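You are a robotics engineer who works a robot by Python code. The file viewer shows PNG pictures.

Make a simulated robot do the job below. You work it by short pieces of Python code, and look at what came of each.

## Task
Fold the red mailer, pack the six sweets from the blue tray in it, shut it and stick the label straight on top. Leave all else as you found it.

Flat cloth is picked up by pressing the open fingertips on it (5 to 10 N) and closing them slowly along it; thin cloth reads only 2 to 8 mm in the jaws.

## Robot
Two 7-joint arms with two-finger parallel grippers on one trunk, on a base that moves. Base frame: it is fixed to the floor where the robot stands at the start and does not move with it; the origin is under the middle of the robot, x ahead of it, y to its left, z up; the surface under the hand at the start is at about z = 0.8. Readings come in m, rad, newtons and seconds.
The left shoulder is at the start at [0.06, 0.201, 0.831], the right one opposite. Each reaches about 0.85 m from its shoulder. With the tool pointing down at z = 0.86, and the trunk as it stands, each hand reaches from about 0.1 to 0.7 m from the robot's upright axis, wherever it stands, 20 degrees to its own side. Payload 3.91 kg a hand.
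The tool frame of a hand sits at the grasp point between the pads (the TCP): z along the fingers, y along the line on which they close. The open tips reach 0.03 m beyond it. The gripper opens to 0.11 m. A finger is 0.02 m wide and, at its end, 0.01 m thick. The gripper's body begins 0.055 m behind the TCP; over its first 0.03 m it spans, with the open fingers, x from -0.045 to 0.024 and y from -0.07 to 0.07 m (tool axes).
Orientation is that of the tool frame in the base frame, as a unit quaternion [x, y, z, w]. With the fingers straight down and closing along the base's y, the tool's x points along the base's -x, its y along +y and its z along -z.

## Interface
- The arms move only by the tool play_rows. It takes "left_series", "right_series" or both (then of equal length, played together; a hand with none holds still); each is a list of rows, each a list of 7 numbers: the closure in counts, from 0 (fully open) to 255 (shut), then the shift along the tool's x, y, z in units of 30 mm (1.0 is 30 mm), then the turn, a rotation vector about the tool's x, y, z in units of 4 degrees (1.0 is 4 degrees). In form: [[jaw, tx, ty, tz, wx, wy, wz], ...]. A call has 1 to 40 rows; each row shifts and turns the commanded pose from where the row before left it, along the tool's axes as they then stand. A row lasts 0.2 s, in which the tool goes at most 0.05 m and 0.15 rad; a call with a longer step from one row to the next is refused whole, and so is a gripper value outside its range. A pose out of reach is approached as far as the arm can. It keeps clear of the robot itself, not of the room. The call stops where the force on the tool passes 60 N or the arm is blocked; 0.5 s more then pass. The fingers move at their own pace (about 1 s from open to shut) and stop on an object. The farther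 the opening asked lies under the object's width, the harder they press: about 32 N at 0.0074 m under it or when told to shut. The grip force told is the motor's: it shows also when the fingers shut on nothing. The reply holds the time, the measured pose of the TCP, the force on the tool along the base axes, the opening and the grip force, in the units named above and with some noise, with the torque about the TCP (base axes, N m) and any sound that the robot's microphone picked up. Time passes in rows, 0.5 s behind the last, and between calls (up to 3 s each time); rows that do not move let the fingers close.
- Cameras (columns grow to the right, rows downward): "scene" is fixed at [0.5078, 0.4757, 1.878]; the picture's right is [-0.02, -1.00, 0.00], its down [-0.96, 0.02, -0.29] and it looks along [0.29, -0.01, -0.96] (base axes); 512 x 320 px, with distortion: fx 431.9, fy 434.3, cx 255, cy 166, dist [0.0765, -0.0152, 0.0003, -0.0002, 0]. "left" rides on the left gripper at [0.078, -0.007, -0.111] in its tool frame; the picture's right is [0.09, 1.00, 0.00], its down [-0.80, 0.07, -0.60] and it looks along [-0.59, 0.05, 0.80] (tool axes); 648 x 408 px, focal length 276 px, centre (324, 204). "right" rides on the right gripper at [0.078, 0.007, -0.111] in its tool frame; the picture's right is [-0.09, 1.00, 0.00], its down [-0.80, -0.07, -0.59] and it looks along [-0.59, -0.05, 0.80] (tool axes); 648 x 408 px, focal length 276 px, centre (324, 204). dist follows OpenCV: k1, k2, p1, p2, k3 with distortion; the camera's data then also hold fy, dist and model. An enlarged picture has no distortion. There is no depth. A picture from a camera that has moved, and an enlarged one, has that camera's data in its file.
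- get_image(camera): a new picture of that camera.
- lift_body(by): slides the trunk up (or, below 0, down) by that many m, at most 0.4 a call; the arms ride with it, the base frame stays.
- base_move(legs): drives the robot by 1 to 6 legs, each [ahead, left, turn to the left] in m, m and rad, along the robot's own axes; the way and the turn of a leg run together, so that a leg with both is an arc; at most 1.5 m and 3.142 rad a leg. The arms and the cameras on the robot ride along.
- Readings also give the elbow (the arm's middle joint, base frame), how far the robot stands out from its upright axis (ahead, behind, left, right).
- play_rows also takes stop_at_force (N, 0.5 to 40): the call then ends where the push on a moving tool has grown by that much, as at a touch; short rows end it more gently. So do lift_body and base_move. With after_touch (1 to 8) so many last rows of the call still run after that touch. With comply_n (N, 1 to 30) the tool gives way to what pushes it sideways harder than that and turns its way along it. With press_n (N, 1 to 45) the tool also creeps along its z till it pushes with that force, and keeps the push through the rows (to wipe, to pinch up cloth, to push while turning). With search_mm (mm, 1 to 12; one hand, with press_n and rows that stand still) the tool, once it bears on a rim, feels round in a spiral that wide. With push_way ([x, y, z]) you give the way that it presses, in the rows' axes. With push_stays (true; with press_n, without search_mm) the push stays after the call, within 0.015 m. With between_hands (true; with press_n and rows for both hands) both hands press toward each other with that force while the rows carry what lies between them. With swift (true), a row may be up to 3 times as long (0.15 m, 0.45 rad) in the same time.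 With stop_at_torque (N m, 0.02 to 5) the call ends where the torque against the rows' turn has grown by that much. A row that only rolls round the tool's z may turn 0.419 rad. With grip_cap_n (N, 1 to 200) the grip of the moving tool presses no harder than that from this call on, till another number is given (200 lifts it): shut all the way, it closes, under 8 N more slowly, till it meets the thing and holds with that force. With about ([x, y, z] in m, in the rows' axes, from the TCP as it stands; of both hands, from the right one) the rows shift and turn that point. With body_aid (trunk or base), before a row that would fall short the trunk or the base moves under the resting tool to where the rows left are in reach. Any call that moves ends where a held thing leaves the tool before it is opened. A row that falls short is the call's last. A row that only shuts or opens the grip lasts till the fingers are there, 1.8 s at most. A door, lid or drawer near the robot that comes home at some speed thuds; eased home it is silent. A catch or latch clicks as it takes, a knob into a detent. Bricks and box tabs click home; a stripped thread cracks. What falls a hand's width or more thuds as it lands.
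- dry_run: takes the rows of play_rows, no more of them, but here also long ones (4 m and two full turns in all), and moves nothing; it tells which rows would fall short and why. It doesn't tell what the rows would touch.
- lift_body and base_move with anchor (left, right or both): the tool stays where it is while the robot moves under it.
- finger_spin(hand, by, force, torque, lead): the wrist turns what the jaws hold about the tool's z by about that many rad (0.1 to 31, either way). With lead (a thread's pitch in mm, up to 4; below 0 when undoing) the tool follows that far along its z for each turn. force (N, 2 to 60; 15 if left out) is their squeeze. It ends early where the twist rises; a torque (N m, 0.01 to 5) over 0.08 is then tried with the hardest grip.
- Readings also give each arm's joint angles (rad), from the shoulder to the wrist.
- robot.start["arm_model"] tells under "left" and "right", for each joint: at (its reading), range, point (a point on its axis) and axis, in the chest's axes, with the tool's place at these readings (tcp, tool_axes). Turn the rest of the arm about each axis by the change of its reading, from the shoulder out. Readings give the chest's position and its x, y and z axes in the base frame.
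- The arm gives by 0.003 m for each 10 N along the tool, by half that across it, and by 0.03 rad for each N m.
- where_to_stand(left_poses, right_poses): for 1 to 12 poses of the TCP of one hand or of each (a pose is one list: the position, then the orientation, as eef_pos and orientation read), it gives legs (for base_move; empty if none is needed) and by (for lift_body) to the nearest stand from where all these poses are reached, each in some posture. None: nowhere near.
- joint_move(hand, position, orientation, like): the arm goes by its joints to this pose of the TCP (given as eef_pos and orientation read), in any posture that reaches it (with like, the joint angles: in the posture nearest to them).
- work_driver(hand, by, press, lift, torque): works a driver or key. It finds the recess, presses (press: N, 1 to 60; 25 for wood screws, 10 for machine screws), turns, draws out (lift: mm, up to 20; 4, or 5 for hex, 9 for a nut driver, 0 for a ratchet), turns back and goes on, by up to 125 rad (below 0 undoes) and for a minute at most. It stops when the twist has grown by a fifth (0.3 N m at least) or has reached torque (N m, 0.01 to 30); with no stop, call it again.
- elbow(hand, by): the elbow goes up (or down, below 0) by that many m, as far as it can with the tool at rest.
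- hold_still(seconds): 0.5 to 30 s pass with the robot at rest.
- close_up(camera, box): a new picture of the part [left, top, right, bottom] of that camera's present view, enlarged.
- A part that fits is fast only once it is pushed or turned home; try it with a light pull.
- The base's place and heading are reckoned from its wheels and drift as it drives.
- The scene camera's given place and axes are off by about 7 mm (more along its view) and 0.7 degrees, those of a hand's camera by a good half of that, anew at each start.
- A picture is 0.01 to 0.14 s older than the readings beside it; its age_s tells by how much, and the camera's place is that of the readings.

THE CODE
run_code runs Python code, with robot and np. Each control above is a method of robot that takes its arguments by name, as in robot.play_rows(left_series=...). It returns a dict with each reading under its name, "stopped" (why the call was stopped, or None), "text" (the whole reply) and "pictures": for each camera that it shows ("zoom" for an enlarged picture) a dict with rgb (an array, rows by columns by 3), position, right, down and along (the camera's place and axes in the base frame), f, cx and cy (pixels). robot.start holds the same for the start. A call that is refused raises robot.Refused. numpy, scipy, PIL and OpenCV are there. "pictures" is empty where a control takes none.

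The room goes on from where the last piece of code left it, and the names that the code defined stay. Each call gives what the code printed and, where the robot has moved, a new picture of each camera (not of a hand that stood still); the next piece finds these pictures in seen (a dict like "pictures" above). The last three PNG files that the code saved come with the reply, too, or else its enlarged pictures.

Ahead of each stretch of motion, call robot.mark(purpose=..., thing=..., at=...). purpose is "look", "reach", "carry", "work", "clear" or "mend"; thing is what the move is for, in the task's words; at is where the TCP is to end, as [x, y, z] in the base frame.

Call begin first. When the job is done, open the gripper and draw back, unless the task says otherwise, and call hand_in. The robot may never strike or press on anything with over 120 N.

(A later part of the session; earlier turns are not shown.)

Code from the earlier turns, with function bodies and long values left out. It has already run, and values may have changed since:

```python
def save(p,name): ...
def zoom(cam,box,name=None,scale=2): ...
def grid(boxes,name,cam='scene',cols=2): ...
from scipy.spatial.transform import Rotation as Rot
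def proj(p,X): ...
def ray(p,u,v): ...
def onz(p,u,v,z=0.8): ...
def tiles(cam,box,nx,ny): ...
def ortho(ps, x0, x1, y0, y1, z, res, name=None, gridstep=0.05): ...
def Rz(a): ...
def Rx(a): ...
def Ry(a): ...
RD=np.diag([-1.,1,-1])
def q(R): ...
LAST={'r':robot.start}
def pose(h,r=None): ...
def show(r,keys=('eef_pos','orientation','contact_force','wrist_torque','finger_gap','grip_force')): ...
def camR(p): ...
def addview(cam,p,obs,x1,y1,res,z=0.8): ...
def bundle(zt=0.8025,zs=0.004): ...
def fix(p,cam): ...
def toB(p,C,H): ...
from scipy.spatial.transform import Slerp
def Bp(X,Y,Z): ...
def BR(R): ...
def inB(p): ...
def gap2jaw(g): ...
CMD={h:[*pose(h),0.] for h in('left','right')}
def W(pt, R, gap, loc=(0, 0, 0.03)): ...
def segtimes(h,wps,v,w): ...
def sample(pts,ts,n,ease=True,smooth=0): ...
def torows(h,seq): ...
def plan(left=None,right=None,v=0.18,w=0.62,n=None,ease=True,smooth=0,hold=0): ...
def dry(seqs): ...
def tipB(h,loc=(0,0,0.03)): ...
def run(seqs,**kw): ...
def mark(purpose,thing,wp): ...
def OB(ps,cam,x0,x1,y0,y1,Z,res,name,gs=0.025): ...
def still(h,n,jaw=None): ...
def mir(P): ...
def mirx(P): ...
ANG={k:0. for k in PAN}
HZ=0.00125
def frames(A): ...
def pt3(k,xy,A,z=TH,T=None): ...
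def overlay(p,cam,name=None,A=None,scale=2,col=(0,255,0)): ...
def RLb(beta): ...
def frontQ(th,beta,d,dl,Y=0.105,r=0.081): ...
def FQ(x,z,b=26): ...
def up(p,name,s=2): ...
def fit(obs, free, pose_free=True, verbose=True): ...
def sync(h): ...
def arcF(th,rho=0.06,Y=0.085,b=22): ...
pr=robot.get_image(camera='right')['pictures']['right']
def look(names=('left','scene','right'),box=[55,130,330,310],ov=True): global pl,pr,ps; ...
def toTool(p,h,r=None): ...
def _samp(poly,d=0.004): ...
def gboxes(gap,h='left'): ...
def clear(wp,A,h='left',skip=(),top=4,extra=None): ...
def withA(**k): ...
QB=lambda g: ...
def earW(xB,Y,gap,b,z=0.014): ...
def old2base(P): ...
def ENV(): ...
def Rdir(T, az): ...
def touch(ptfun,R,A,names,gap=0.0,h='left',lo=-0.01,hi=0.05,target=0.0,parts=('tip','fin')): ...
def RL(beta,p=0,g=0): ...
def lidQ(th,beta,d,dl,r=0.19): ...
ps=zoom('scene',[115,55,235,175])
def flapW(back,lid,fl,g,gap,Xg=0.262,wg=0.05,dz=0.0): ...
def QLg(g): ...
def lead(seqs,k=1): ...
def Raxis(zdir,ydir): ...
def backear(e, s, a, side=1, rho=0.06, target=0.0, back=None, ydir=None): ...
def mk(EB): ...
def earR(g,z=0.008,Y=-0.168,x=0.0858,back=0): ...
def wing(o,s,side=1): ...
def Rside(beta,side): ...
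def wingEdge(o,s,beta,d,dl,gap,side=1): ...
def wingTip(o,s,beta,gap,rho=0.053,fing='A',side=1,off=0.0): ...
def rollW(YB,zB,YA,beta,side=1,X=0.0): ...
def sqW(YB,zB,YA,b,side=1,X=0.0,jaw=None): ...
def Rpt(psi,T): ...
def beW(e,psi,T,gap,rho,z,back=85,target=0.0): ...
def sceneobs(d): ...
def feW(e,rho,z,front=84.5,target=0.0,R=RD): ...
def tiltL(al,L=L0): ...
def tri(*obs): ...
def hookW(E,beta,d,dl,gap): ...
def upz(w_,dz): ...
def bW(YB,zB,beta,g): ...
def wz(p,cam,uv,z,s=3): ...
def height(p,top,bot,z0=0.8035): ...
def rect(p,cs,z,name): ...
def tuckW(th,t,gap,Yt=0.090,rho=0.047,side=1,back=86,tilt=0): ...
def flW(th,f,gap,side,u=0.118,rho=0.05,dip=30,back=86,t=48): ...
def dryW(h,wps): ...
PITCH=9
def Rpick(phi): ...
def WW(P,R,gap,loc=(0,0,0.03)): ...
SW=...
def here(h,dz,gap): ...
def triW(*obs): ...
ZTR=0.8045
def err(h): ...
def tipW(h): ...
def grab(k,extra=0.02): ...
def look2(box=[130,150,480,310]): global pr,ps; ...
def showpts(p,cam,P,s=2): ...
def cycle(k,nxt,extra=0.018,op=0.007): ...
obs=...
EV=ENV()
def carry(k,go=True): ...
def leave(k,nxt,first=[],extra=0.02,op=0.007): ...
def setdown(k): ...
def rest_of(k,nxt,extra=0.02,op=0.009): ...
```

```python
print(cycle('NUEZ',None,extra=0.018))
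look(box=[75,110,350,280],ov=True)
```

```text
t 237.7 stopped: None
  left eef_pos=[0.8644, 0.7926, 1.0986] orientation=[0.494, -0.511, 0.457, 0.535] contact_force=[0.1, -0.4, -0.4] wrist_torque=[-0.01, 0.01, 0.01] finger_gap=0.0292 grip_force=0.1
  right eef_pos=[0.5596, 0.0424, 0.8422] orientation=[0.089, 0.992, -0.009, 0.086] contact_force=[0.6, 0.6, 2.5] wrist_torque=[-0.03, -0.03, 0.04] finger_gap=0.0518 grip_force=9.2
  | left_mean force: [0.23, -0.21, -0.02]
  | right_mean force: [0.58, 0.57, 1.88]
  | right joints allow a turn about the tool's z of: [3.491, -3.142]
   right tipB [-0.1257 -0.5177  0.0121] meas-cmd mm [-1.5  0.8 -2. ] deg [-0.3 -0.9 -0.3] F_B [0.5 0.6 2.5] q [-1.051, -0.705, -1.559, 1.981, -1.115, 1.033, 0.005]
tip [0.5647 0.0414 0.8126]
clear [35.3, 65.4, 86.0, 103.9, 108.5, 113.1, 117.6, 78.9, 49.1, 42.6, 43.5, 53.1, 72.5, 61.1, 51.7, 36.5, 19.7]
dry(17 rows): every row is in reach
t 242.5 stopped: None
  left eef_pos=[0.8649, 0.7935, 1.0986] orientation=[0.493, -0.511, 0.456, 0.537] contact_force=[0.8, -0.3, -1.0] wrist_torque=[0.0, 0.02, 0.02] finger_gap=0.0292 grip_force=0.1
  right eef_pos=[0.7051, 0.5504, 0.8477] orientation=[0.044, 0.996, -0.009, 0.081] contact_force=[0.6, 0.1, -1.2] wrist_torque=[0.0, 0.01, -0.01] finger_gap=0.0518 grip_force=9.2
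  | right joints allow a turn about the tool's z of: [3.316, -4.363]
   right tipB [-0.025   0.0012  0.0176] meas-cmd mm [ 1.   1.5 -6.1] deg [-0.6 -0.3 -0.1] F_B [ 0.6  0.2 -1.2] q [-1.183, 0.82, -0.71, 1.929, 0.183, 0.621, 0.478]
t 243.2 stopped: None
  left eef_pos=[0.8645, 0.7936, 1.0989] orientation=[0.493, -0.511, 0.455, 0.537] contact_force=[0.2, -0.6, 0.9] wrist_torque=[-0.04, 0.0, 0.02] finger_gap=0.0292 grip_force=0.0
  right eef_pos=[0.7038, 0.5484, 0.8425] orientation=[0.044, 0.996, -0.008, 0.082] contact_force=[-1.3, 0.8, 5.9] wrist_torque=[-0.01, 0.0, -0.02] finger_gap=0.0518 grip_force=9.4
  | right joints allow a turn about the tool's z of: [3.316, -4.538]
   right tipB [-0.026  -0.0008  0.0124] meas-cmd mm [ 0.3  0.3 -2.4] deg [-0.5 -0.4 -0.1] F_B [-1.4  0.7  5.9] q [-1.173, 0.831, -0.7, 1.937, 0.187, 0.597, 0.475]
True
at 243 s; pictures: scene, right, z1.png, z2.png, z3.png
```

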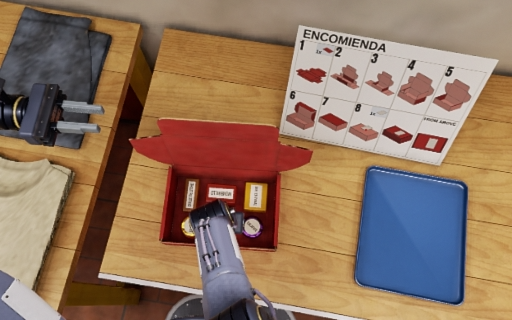

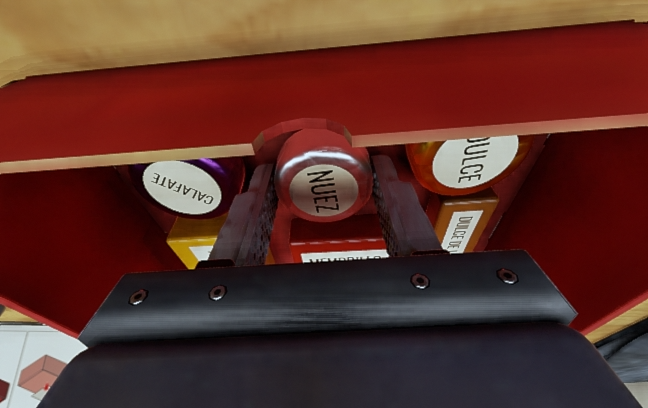

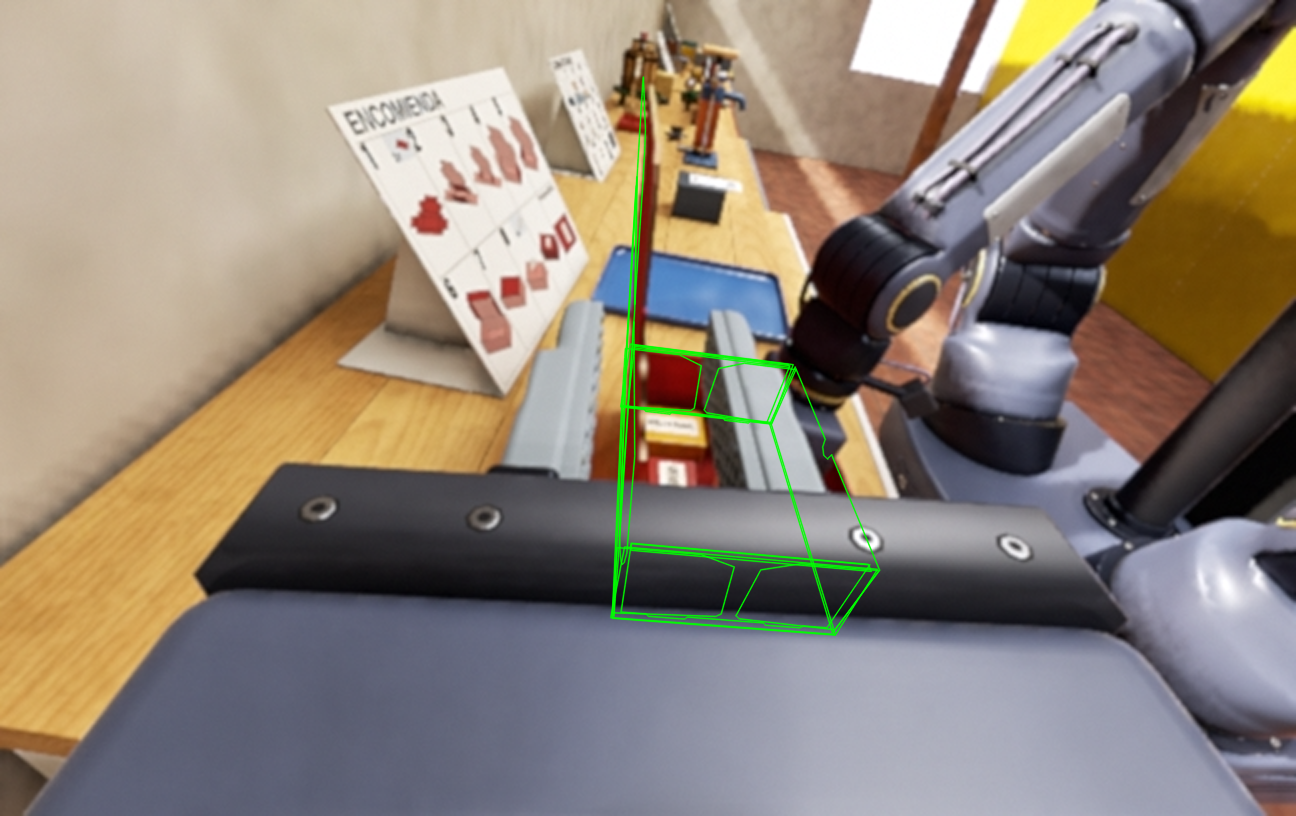

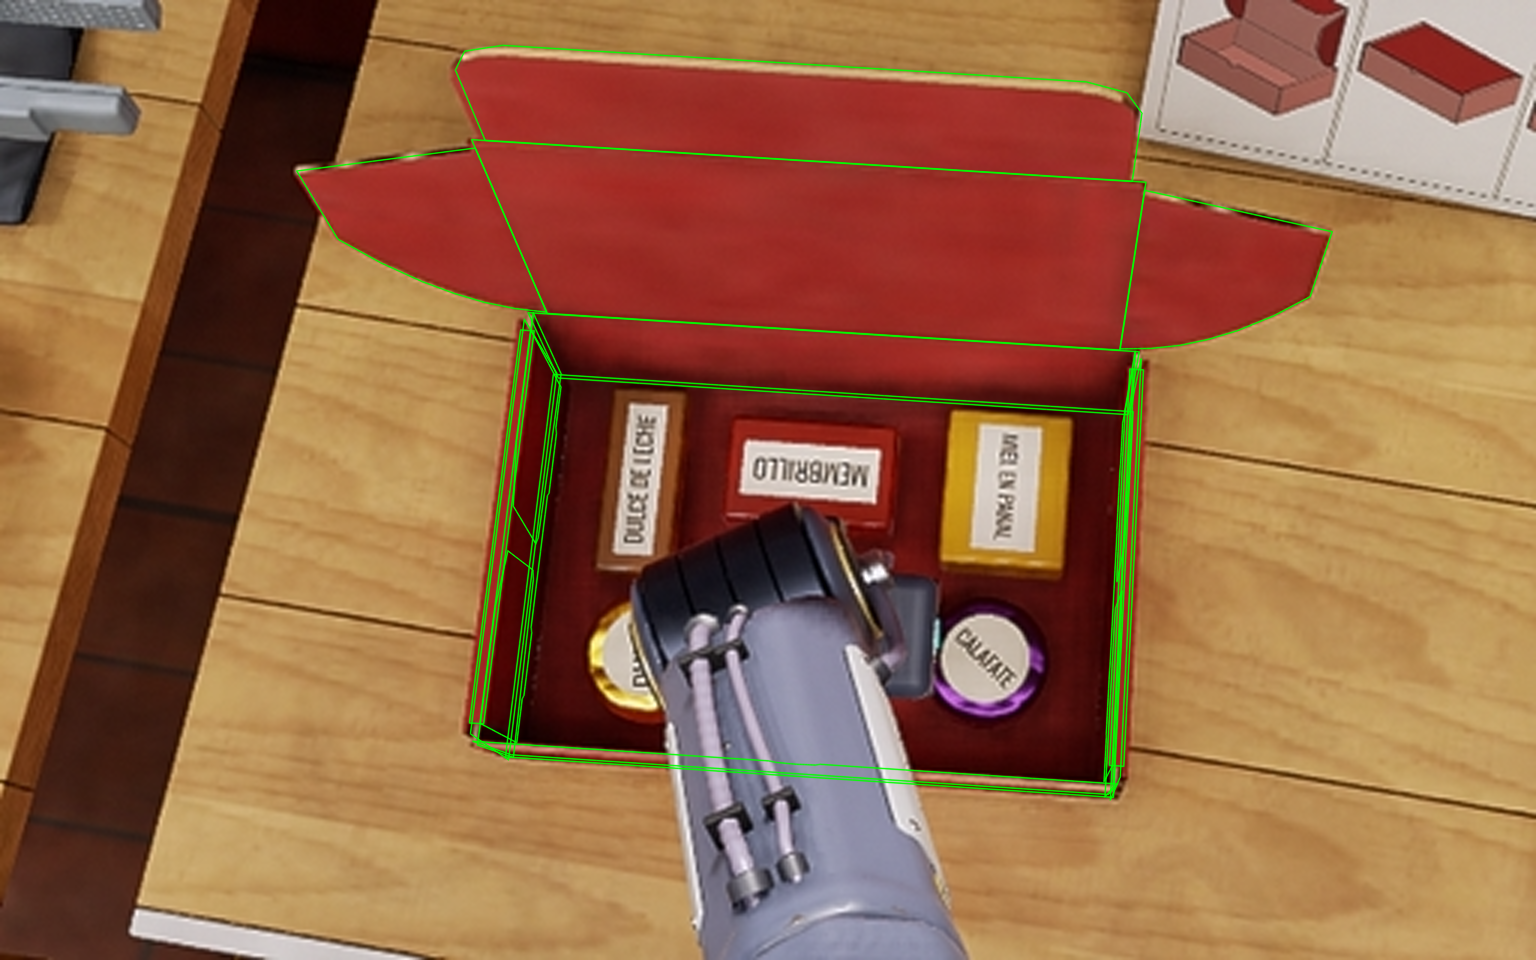

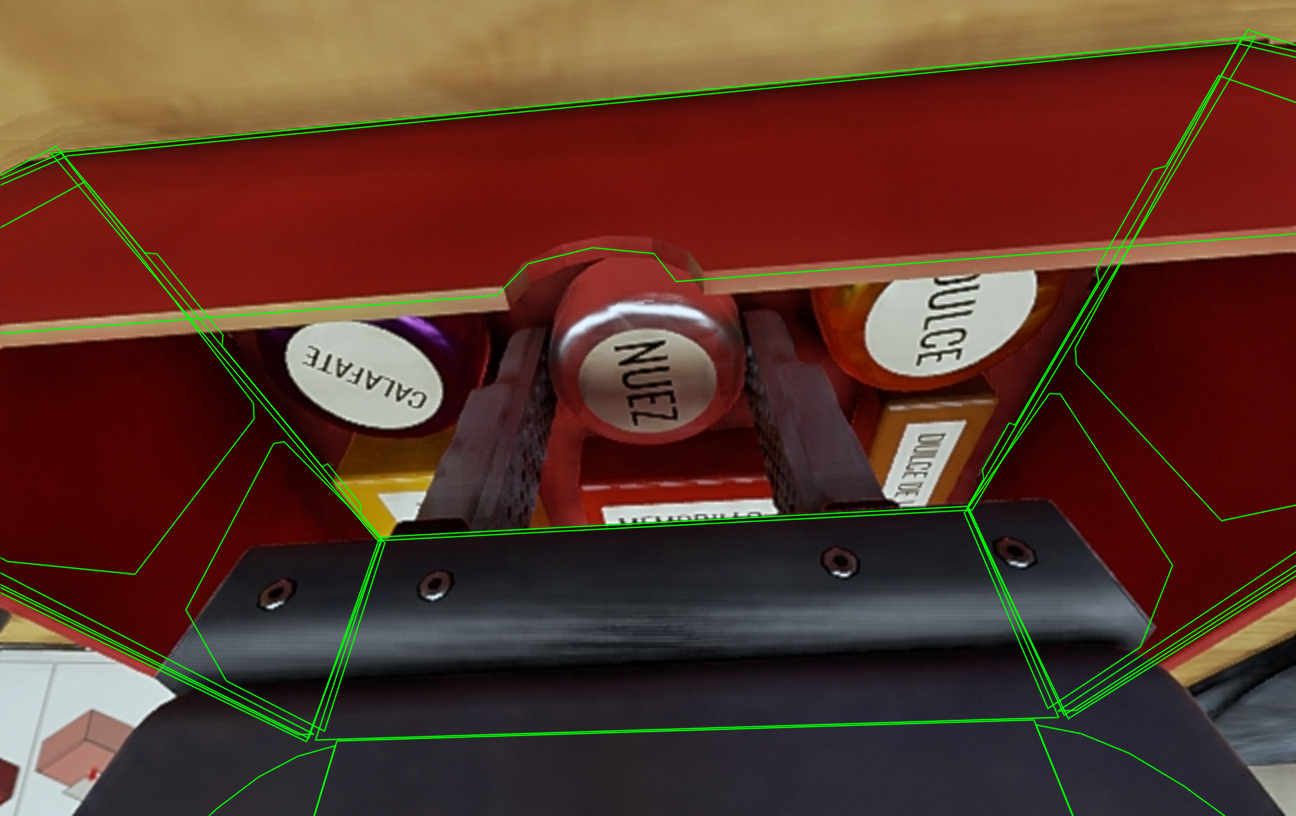

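```python
ANG.update(fL=1.5,fR=0.4,lid=0,tuck=0)
def back_(w_,d,gap=None): return (w_[0]-w_[1][:,2]*d,w_[1],w_[2] if gap is None else gap2jaw(gap))
DIP=38; UF=0.122; RF=0.042
gR=flW(0,0.4,0.03,-1,u=UF,rho=RF,dip=DIP,t=0)[0]; preR=back_(gR,0.075)
Rs=Slerp([0,1],Rot.from_matrix([CMD['right'][1],preR[1]]))
X,Y=SW['NUEZ']['to']; gp=0.0518+0.008; c=CMD['right']; o=(c[0]+[0,0,0.001],c[1],gap2jaw(gp))
keep=list(c); CMD['right']=list(o)
Rw=[(o[0]+[0,0,0.10],o[1],o[2]),WW(Bp(-0.025,-0.05,0.16),Rs(0.12).as_matrix(),0.05),WW(Bp(0.0,-0.2,0.235),Rs(0.6).as_matrix(),0.035),WW(Bp(0.07,-0.235,0.25),Rs(0.92).as_matrix(),0.03),preR]
s2=plan(right=Rw,v=0.2,w=0.7,smooth=1); CMD['right']=keep
sq={'right':[o]+s2['right']}; n=len(sq['right'])
gT=tuckW(0,0,0.022,rho=0.05)[0]
sl=plan(left=[gT],v=0.14)['left']
sq['left']=[tuple(CMD['left'])]*(n-len(sl))+sl
for h in sq: print(h,[min(clear(x,ANG,h,extra=EV,top=1))[0] for x in sq[h]])
dry(sq)
WR=[flW(0,f_,0.0,-1,u=UF,rho=RF,dip=DIP)[0] for f_ in (0,25,50,68)]
dryW('right',sq['right'][::3]+[preR]+WR)
```

```text
right [11.8, 36.7, 51.6, 63.2, 76.4, 80.0, 65.6, 54.7, 56.0, 55.0, 72.4, 68.8, 61.9, 50.3, 43.9, 41.7, 42.5, 43.1]
left [76.7, 76.7, 76.7, 76.7, 76.7, 76.7, 76.7, 76.7, 76.7, 76.7, 76.7, 76.7, 72.2, 63.9, 41.1, 16.5, 10.1, 9.6]
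dry(18 rows): every row is in reach
right 11 every row is in reach
at 243 s; pictures: scene
```

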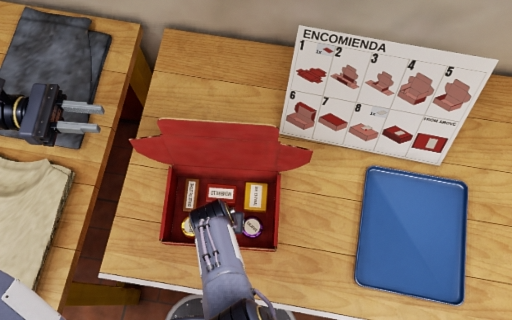

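```python
mark('reach','lid flaps of the mailer',gT)
r=run(sq,grip_cap_n=200)
look(box=[75,110,350,280],ov=True)
```

```text
t 248.1 stopped: None
  left eef_pos=[0.8524, 0.6564, 1.0995] orientation=[0.497, -0.506, 0.457, 0.536] contact_force=[-0.1, 0.2, 0.0] wrist_torque=[-0.03, 0.05, 0.0] finger_gap=0.0221 grip_force=0.0
  right eef_pos=[0.8167, 0.2915, 1.0674] orientation=[0.675, 0.595, 0.305, -0.312] contact_force=[0.3, 0.7, -1.0] wrist_torque=[0.0, -0.02, -0.02] finger_gap=0.031 grip_force=0.1
  | left joints allow a turn about the tool's z of: [5.411, -1.745]
  | right joints allow a turn about the tool's z of: [1.92, -4.363]
   right tipB [ 0.1029 -0.2232  0.2483] meas-cmd mm [-1.5  1.1 -2.4] deg [-0.4 -0.6 -0.2] F_B [ 0.2  0.7 -1. ] q [-0.234, 0.62, -0.876, 1.152, 0.944, 1.843, 1.157]
   left tipB [0.1077 0.0899 0.2988] meas-cmd mm [-0.8 -0.1 -3. ] deg [ 0.4 -0.  -0.1] F_B [-0.1  0.2  0. ] q [0.267, 0.614, 0.175, 1.353, 1.091, 1.538, 1.244]
at 248 s; pictures: scene, right, left, z1.png, z2.png, z3.png
```

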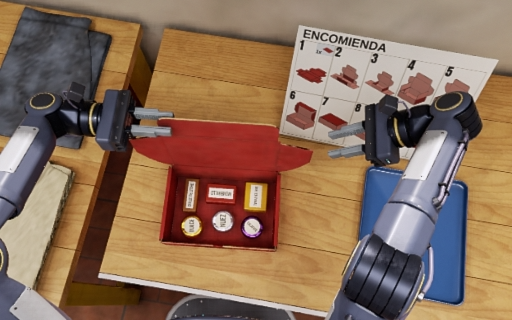

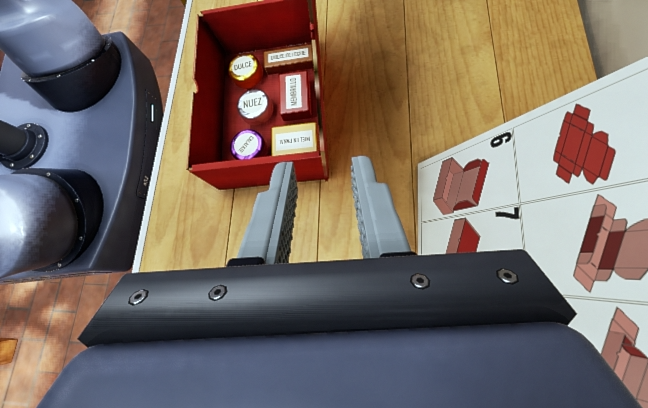

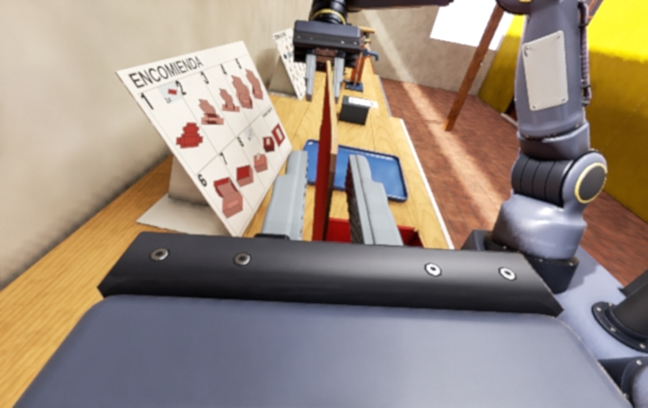

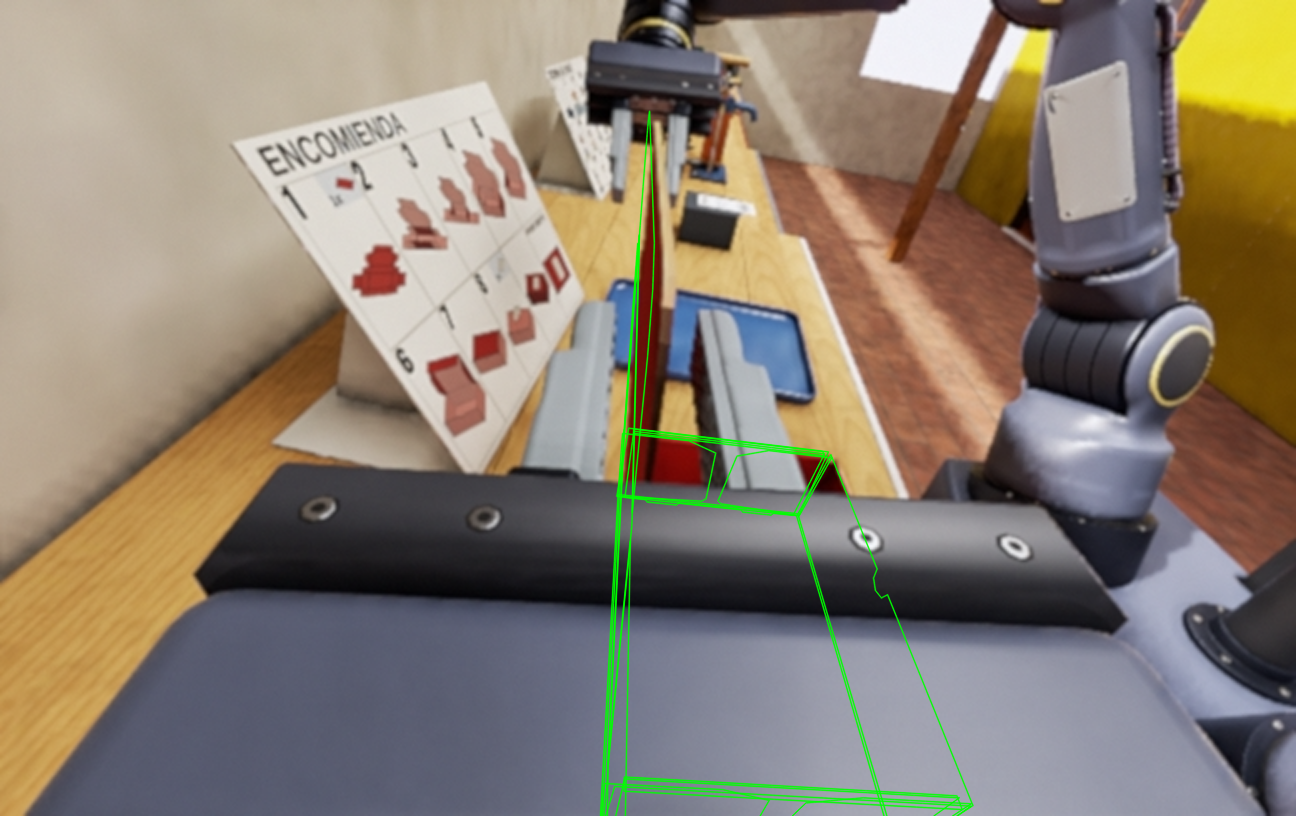

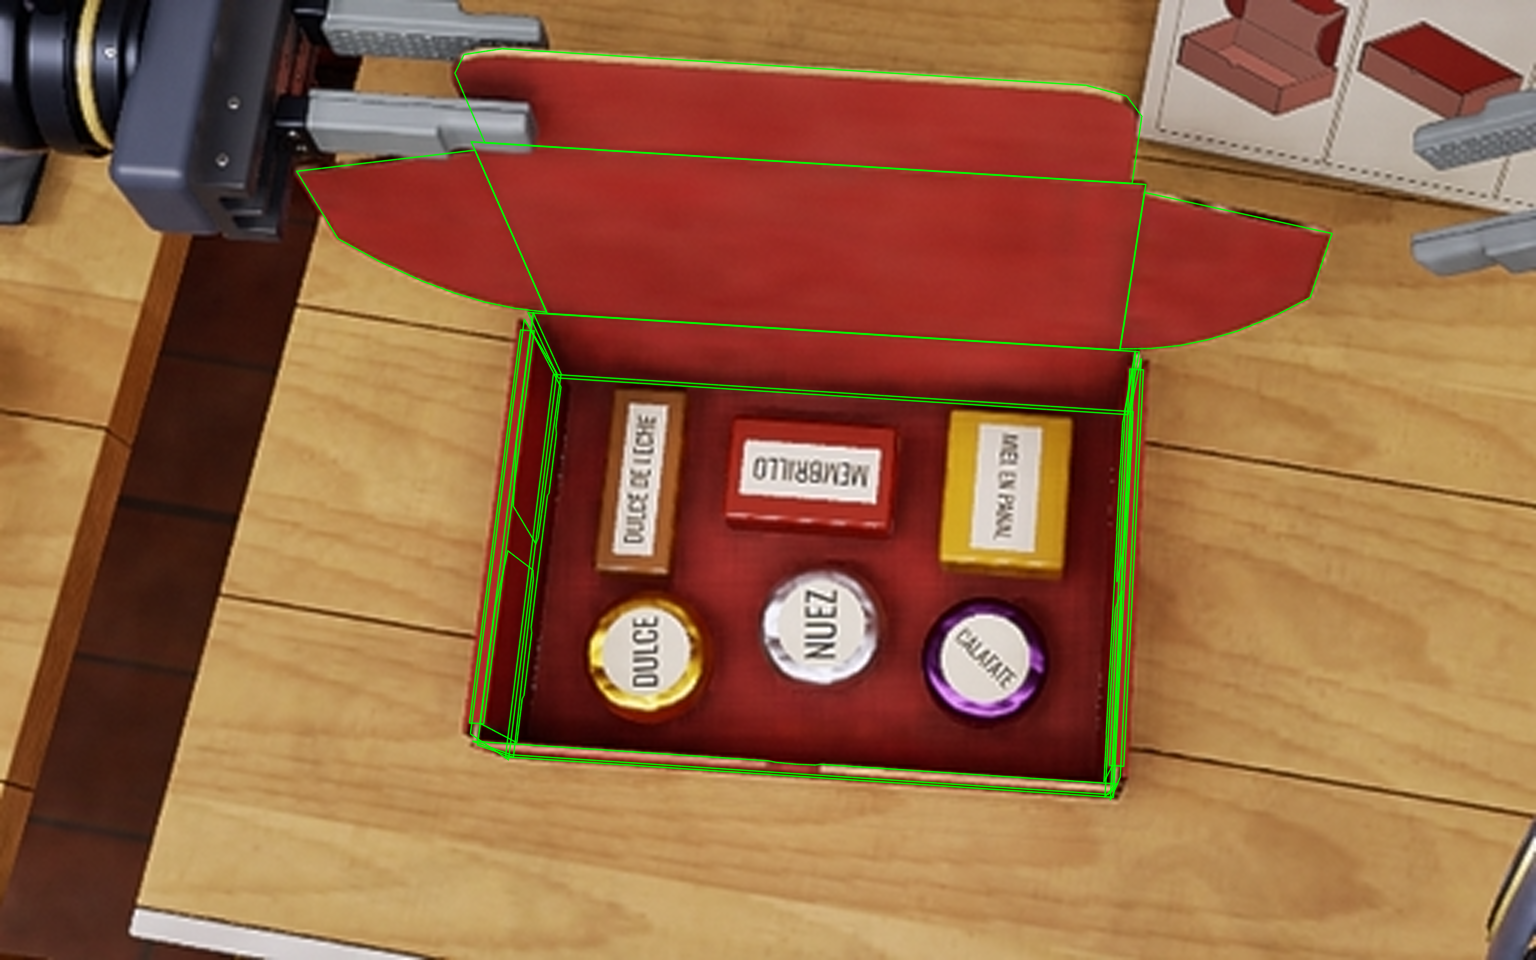

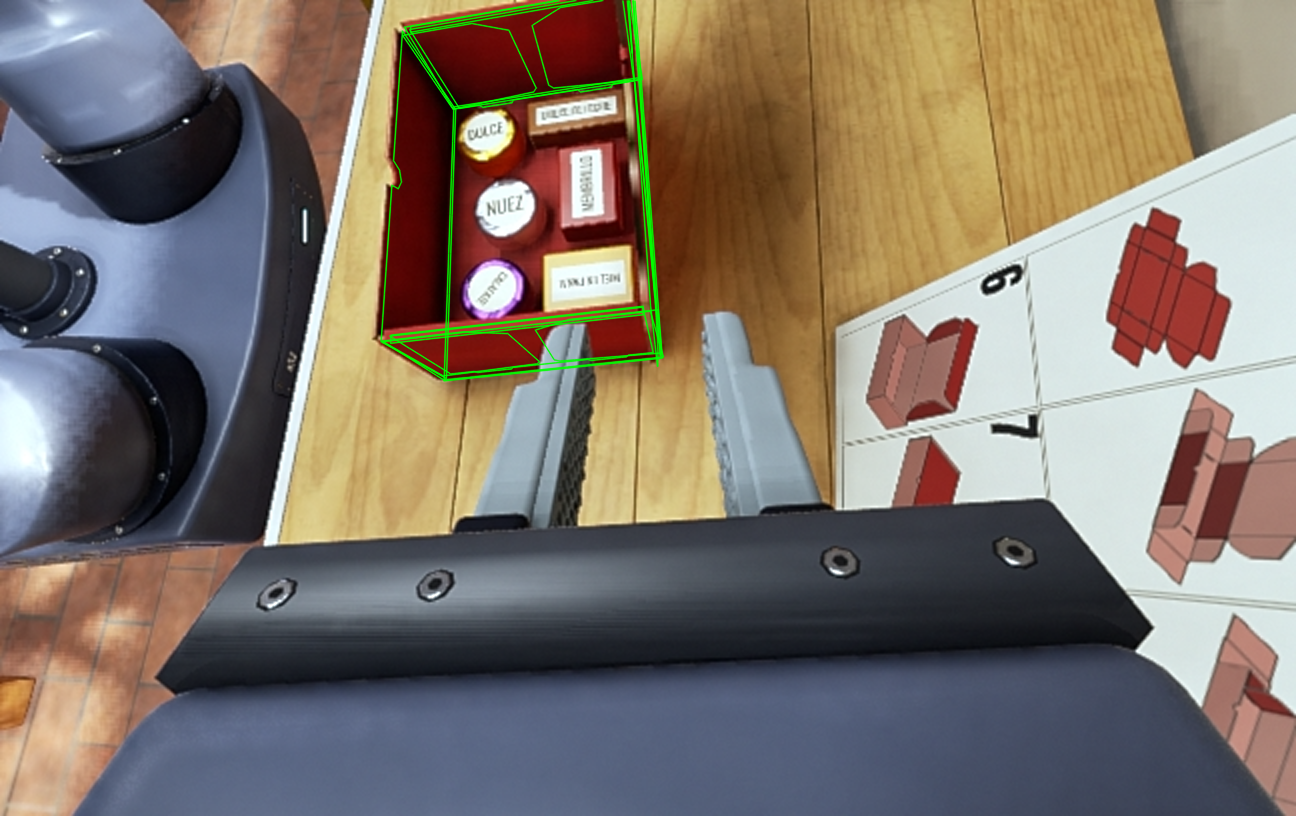

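```python
eL=-err('left'); print(eL)
def off(w_,e): return (w_[0]+e,)+tuple(w_[1:])
TT=[off(tuckW(a_,b_,0.0,rho=0.047)[0],eL) for a_,b_ in [(0,0),(5,12),(8,28),(8,45),(7,62),(5,80),(3,99)]]
print(np.round(TT[0][0]-CMD['left'][0],4))
cl=(TT[0][0],TT[0][1],255)
keep=list(CMD['left']); CMD['left']=list(cl); s2=plan(left=TT[1:],v=0.12,w=0.66); CMD['left']=keep
sq={'left':[cl,cl]+s2['left']}; dry(sq)
mark('work','tuck flap of the mailer',TT[-1])
r=run(sq)
ANG.update(lid=3,tuck=99)
look(box=[75,110,350,280],ov=True)
```

```text
[7.69361168e-04 6.16510353e-05 3.01556115e-03]
[0.0006 0.0001 0.    ]
dry(17 rows): every row is in reach
t 253.1 stopped: None
  left eef_pos=[0.794, 0.662, 1.0474] orientation=[0.08, 0.705, -0.705, 0.015] contact_force=[-1.5, -0.4, -0.1] wrist_torque=[0.0, 0.33, -0.13] finger_gap=0.0021 grip_force=31.7
  right eef_pos=[0.8169, 0.2917, 1.0677] orientation=[0.675, 0.596, 0.304, -0.311] contact_force=[-0.6, 0.0, -0.5] wrist_torque=[-0.01, 0.03, 0.0] finger_gap=0.031 grip_force=0.1
  | left joints allow a turn about the tool's z of: [3.84, -3.84]
   left tipB [0.0489 0.0904 0.2467] meas-cmd mm [-1.3  0.4 -2.1] deg [ 0.4  0.3 -0.3] F_B [-1.5 -0.5 -0.1] q [0.478, 0.569, 0.353, 1.637, 1.002, 1.44, -0.712]
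at 253 s; pictures: scene, left, z1.png, z2.png, z3.png
```

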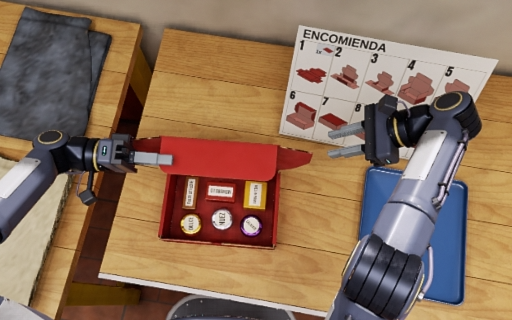

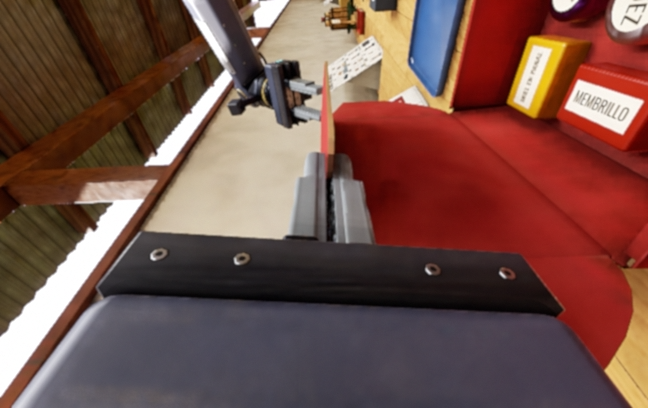

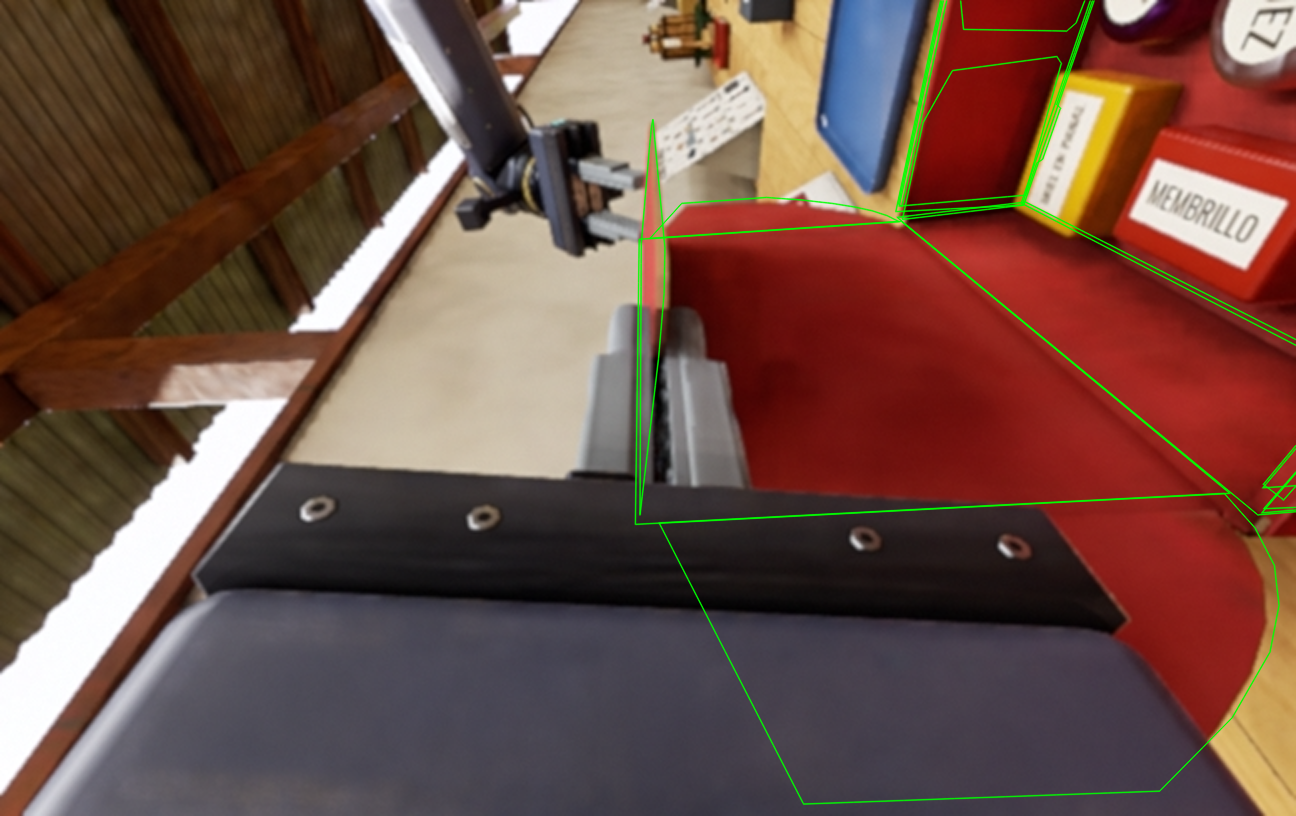

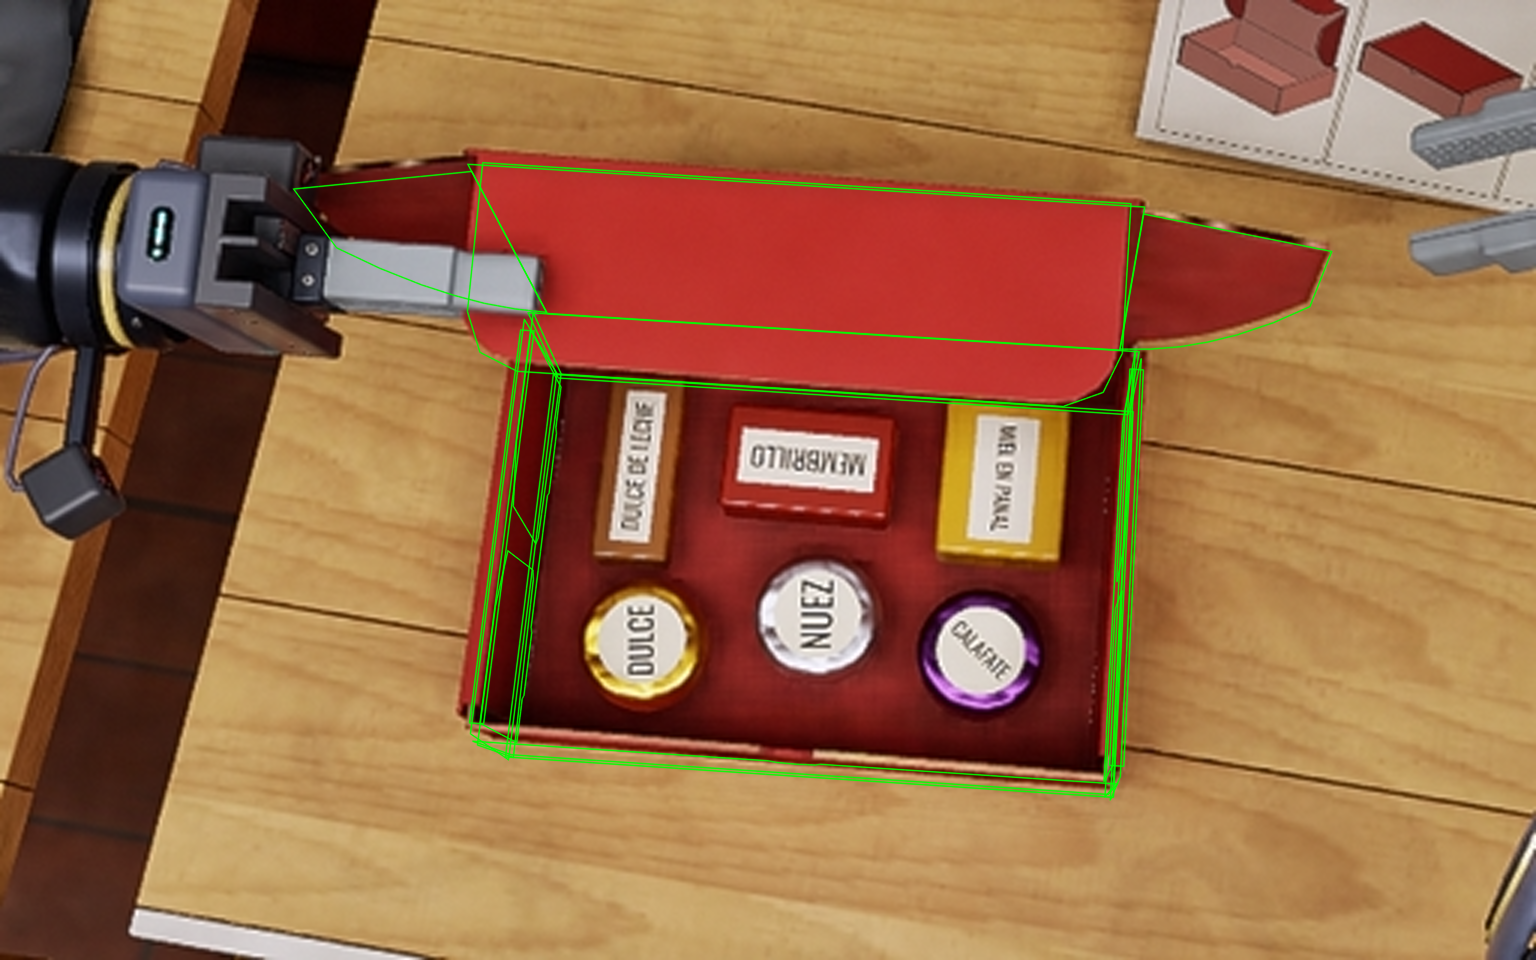

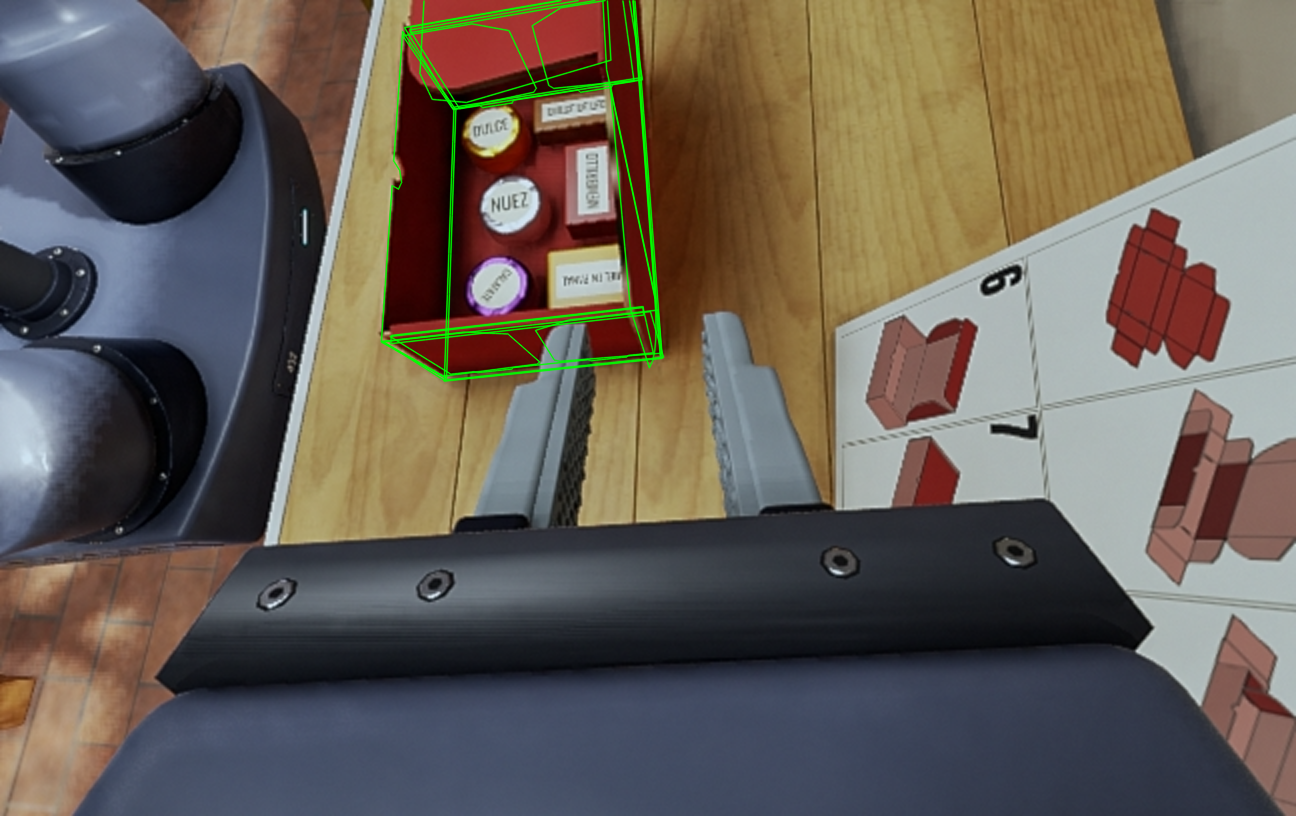

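```python
obs=sceneobs(dict(fwL=(466,727),fwR=(1111,776),fR=(1326,246),lidR=(1143,203),lidL=(466,151)))
obs+=[(ps,'scene','front',(-0.1683,-0.0105),(813,753),3,HZ),(ps,'scene','front',(-0.1683,0.0105),(759,749),3,HZ),(ps,'scene','floor',(-0.046,-0.1255),(1093,695),3)]
fit(obs,['lid']); EV=ENV()
print(tipB('left'),np.round(inB(tuckW(ANG['lid'],99,0,rho=0.047)[0][0]+pose('left')[1][:,2]*0.03),4))
eL=np.array([0,0,0.0025])
def relW(th,t,gap,Yt=0.089): return off(tuckW(th,t,gap,rho=0.047,Yt=Yt)[0],eL)
TB=[relW(2,78,0.0),relW(0.5,58,0.0),relW(0,50,0.014)]
gL=flW(0,1.5,0.03,1,u=UF,rho=RF,dip=DIP,t=48)[0]; preL=back_(gL,0.05)
Rs=Slerp([0,1],Rot.from_matrix([TB[-1][1],gL[1]]))
TB+=[relW(0,48,0.022,Yt=0.128),WW(Bp(0.083,0.165,0.275),Rs(0.35).as_matrix(),0.03),WW(Bp(0.100,0.192,0.255),Rs(0.85).as_matrix(),0.03),preL]
sq=lead(plan(left=TB,v=0.11,w=0.68),1)
A_=withA(lid=0,tuck=48)
print([min(clear(x,A_,'left',skip=('tuck',),extra=EV,top=1))[0] for x in sq['left']]); print([min(clear(x,A_,'left',extra=EV,top=1))[0] for x in sq['left'][8:]])
dry(sq)
mark('reach','left side flap of the lid',preL)
r=run(sq)
ANG.update(lid=0,tuck=48)
look(box=[75,110,350,280],ov=True)
```

```text
shift mm [5.3 1.8] dH -0.69 {'lid': np.float64(3.6)} res mm [-0.1 -0.1 -0.9  0.5  0.8  0.5 -0.6 -0.5 -0.   0.1 -0.3  0.4  0.8  0.4
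  0.3 -1.2]
{'C': array([0.73999766, 0.54813677]), 'H': np.float64(-5.650969184651865), 'ZT': 0.8005}
[0.0427 0.0886 0.2467] [0.0481 0.09   0.2453]
[11.1, 10.2, 9.9, 10.1, 10.9, 12.5, 14.1, 17.8, 25.0, 38.9, 40.2, 39.6, 36.5, 33.6, 31.1, 29.2, 22.3, 21.2]
[9.8, 20.7, 33.0, 39.6, 36.5, 33.6, 31.1, 29.2, 22.3, 21.2]
dry(18 rows): every row is in reach
t 257.1 stopped: None
  left eef_pos=[0.8638, 0.7652, 1.0544] orientation=[-0.622, 0.651, -0.274, -0.34] contact_force=[0.1, -0.2, -0.6] wrist_torque=[0.04, 0.05, -0.01] finger_gap=0.0296 grip_force=0.0
  right eef_pos=[0.8167, 0.2918, 1.0679] orientation=[0.675, 0.596, 0.304, -0.311] contact_force=[0.6, -0.6, -0.3] wrist_torque=[-0.03, -0.01, 0.01] finger_gap=0.031 grip_force=0.0
  | left joints allow a turn about the tool's z of: [5.236, -1.745]
   left tipB [0.1011 0.2047 0.2353] meas-cmd mm [-0.6  0.3 -0.2] deg [ 0.2 -0.2 -0.3] F_B [ 0.1 -0.2 -0.6] q [0.192, 0.59, -0.052, 1.059, 0.55, 1.677, 1.363]
at 257 s; pictures: scene, left, z1.png, z2.png, z3.png
```

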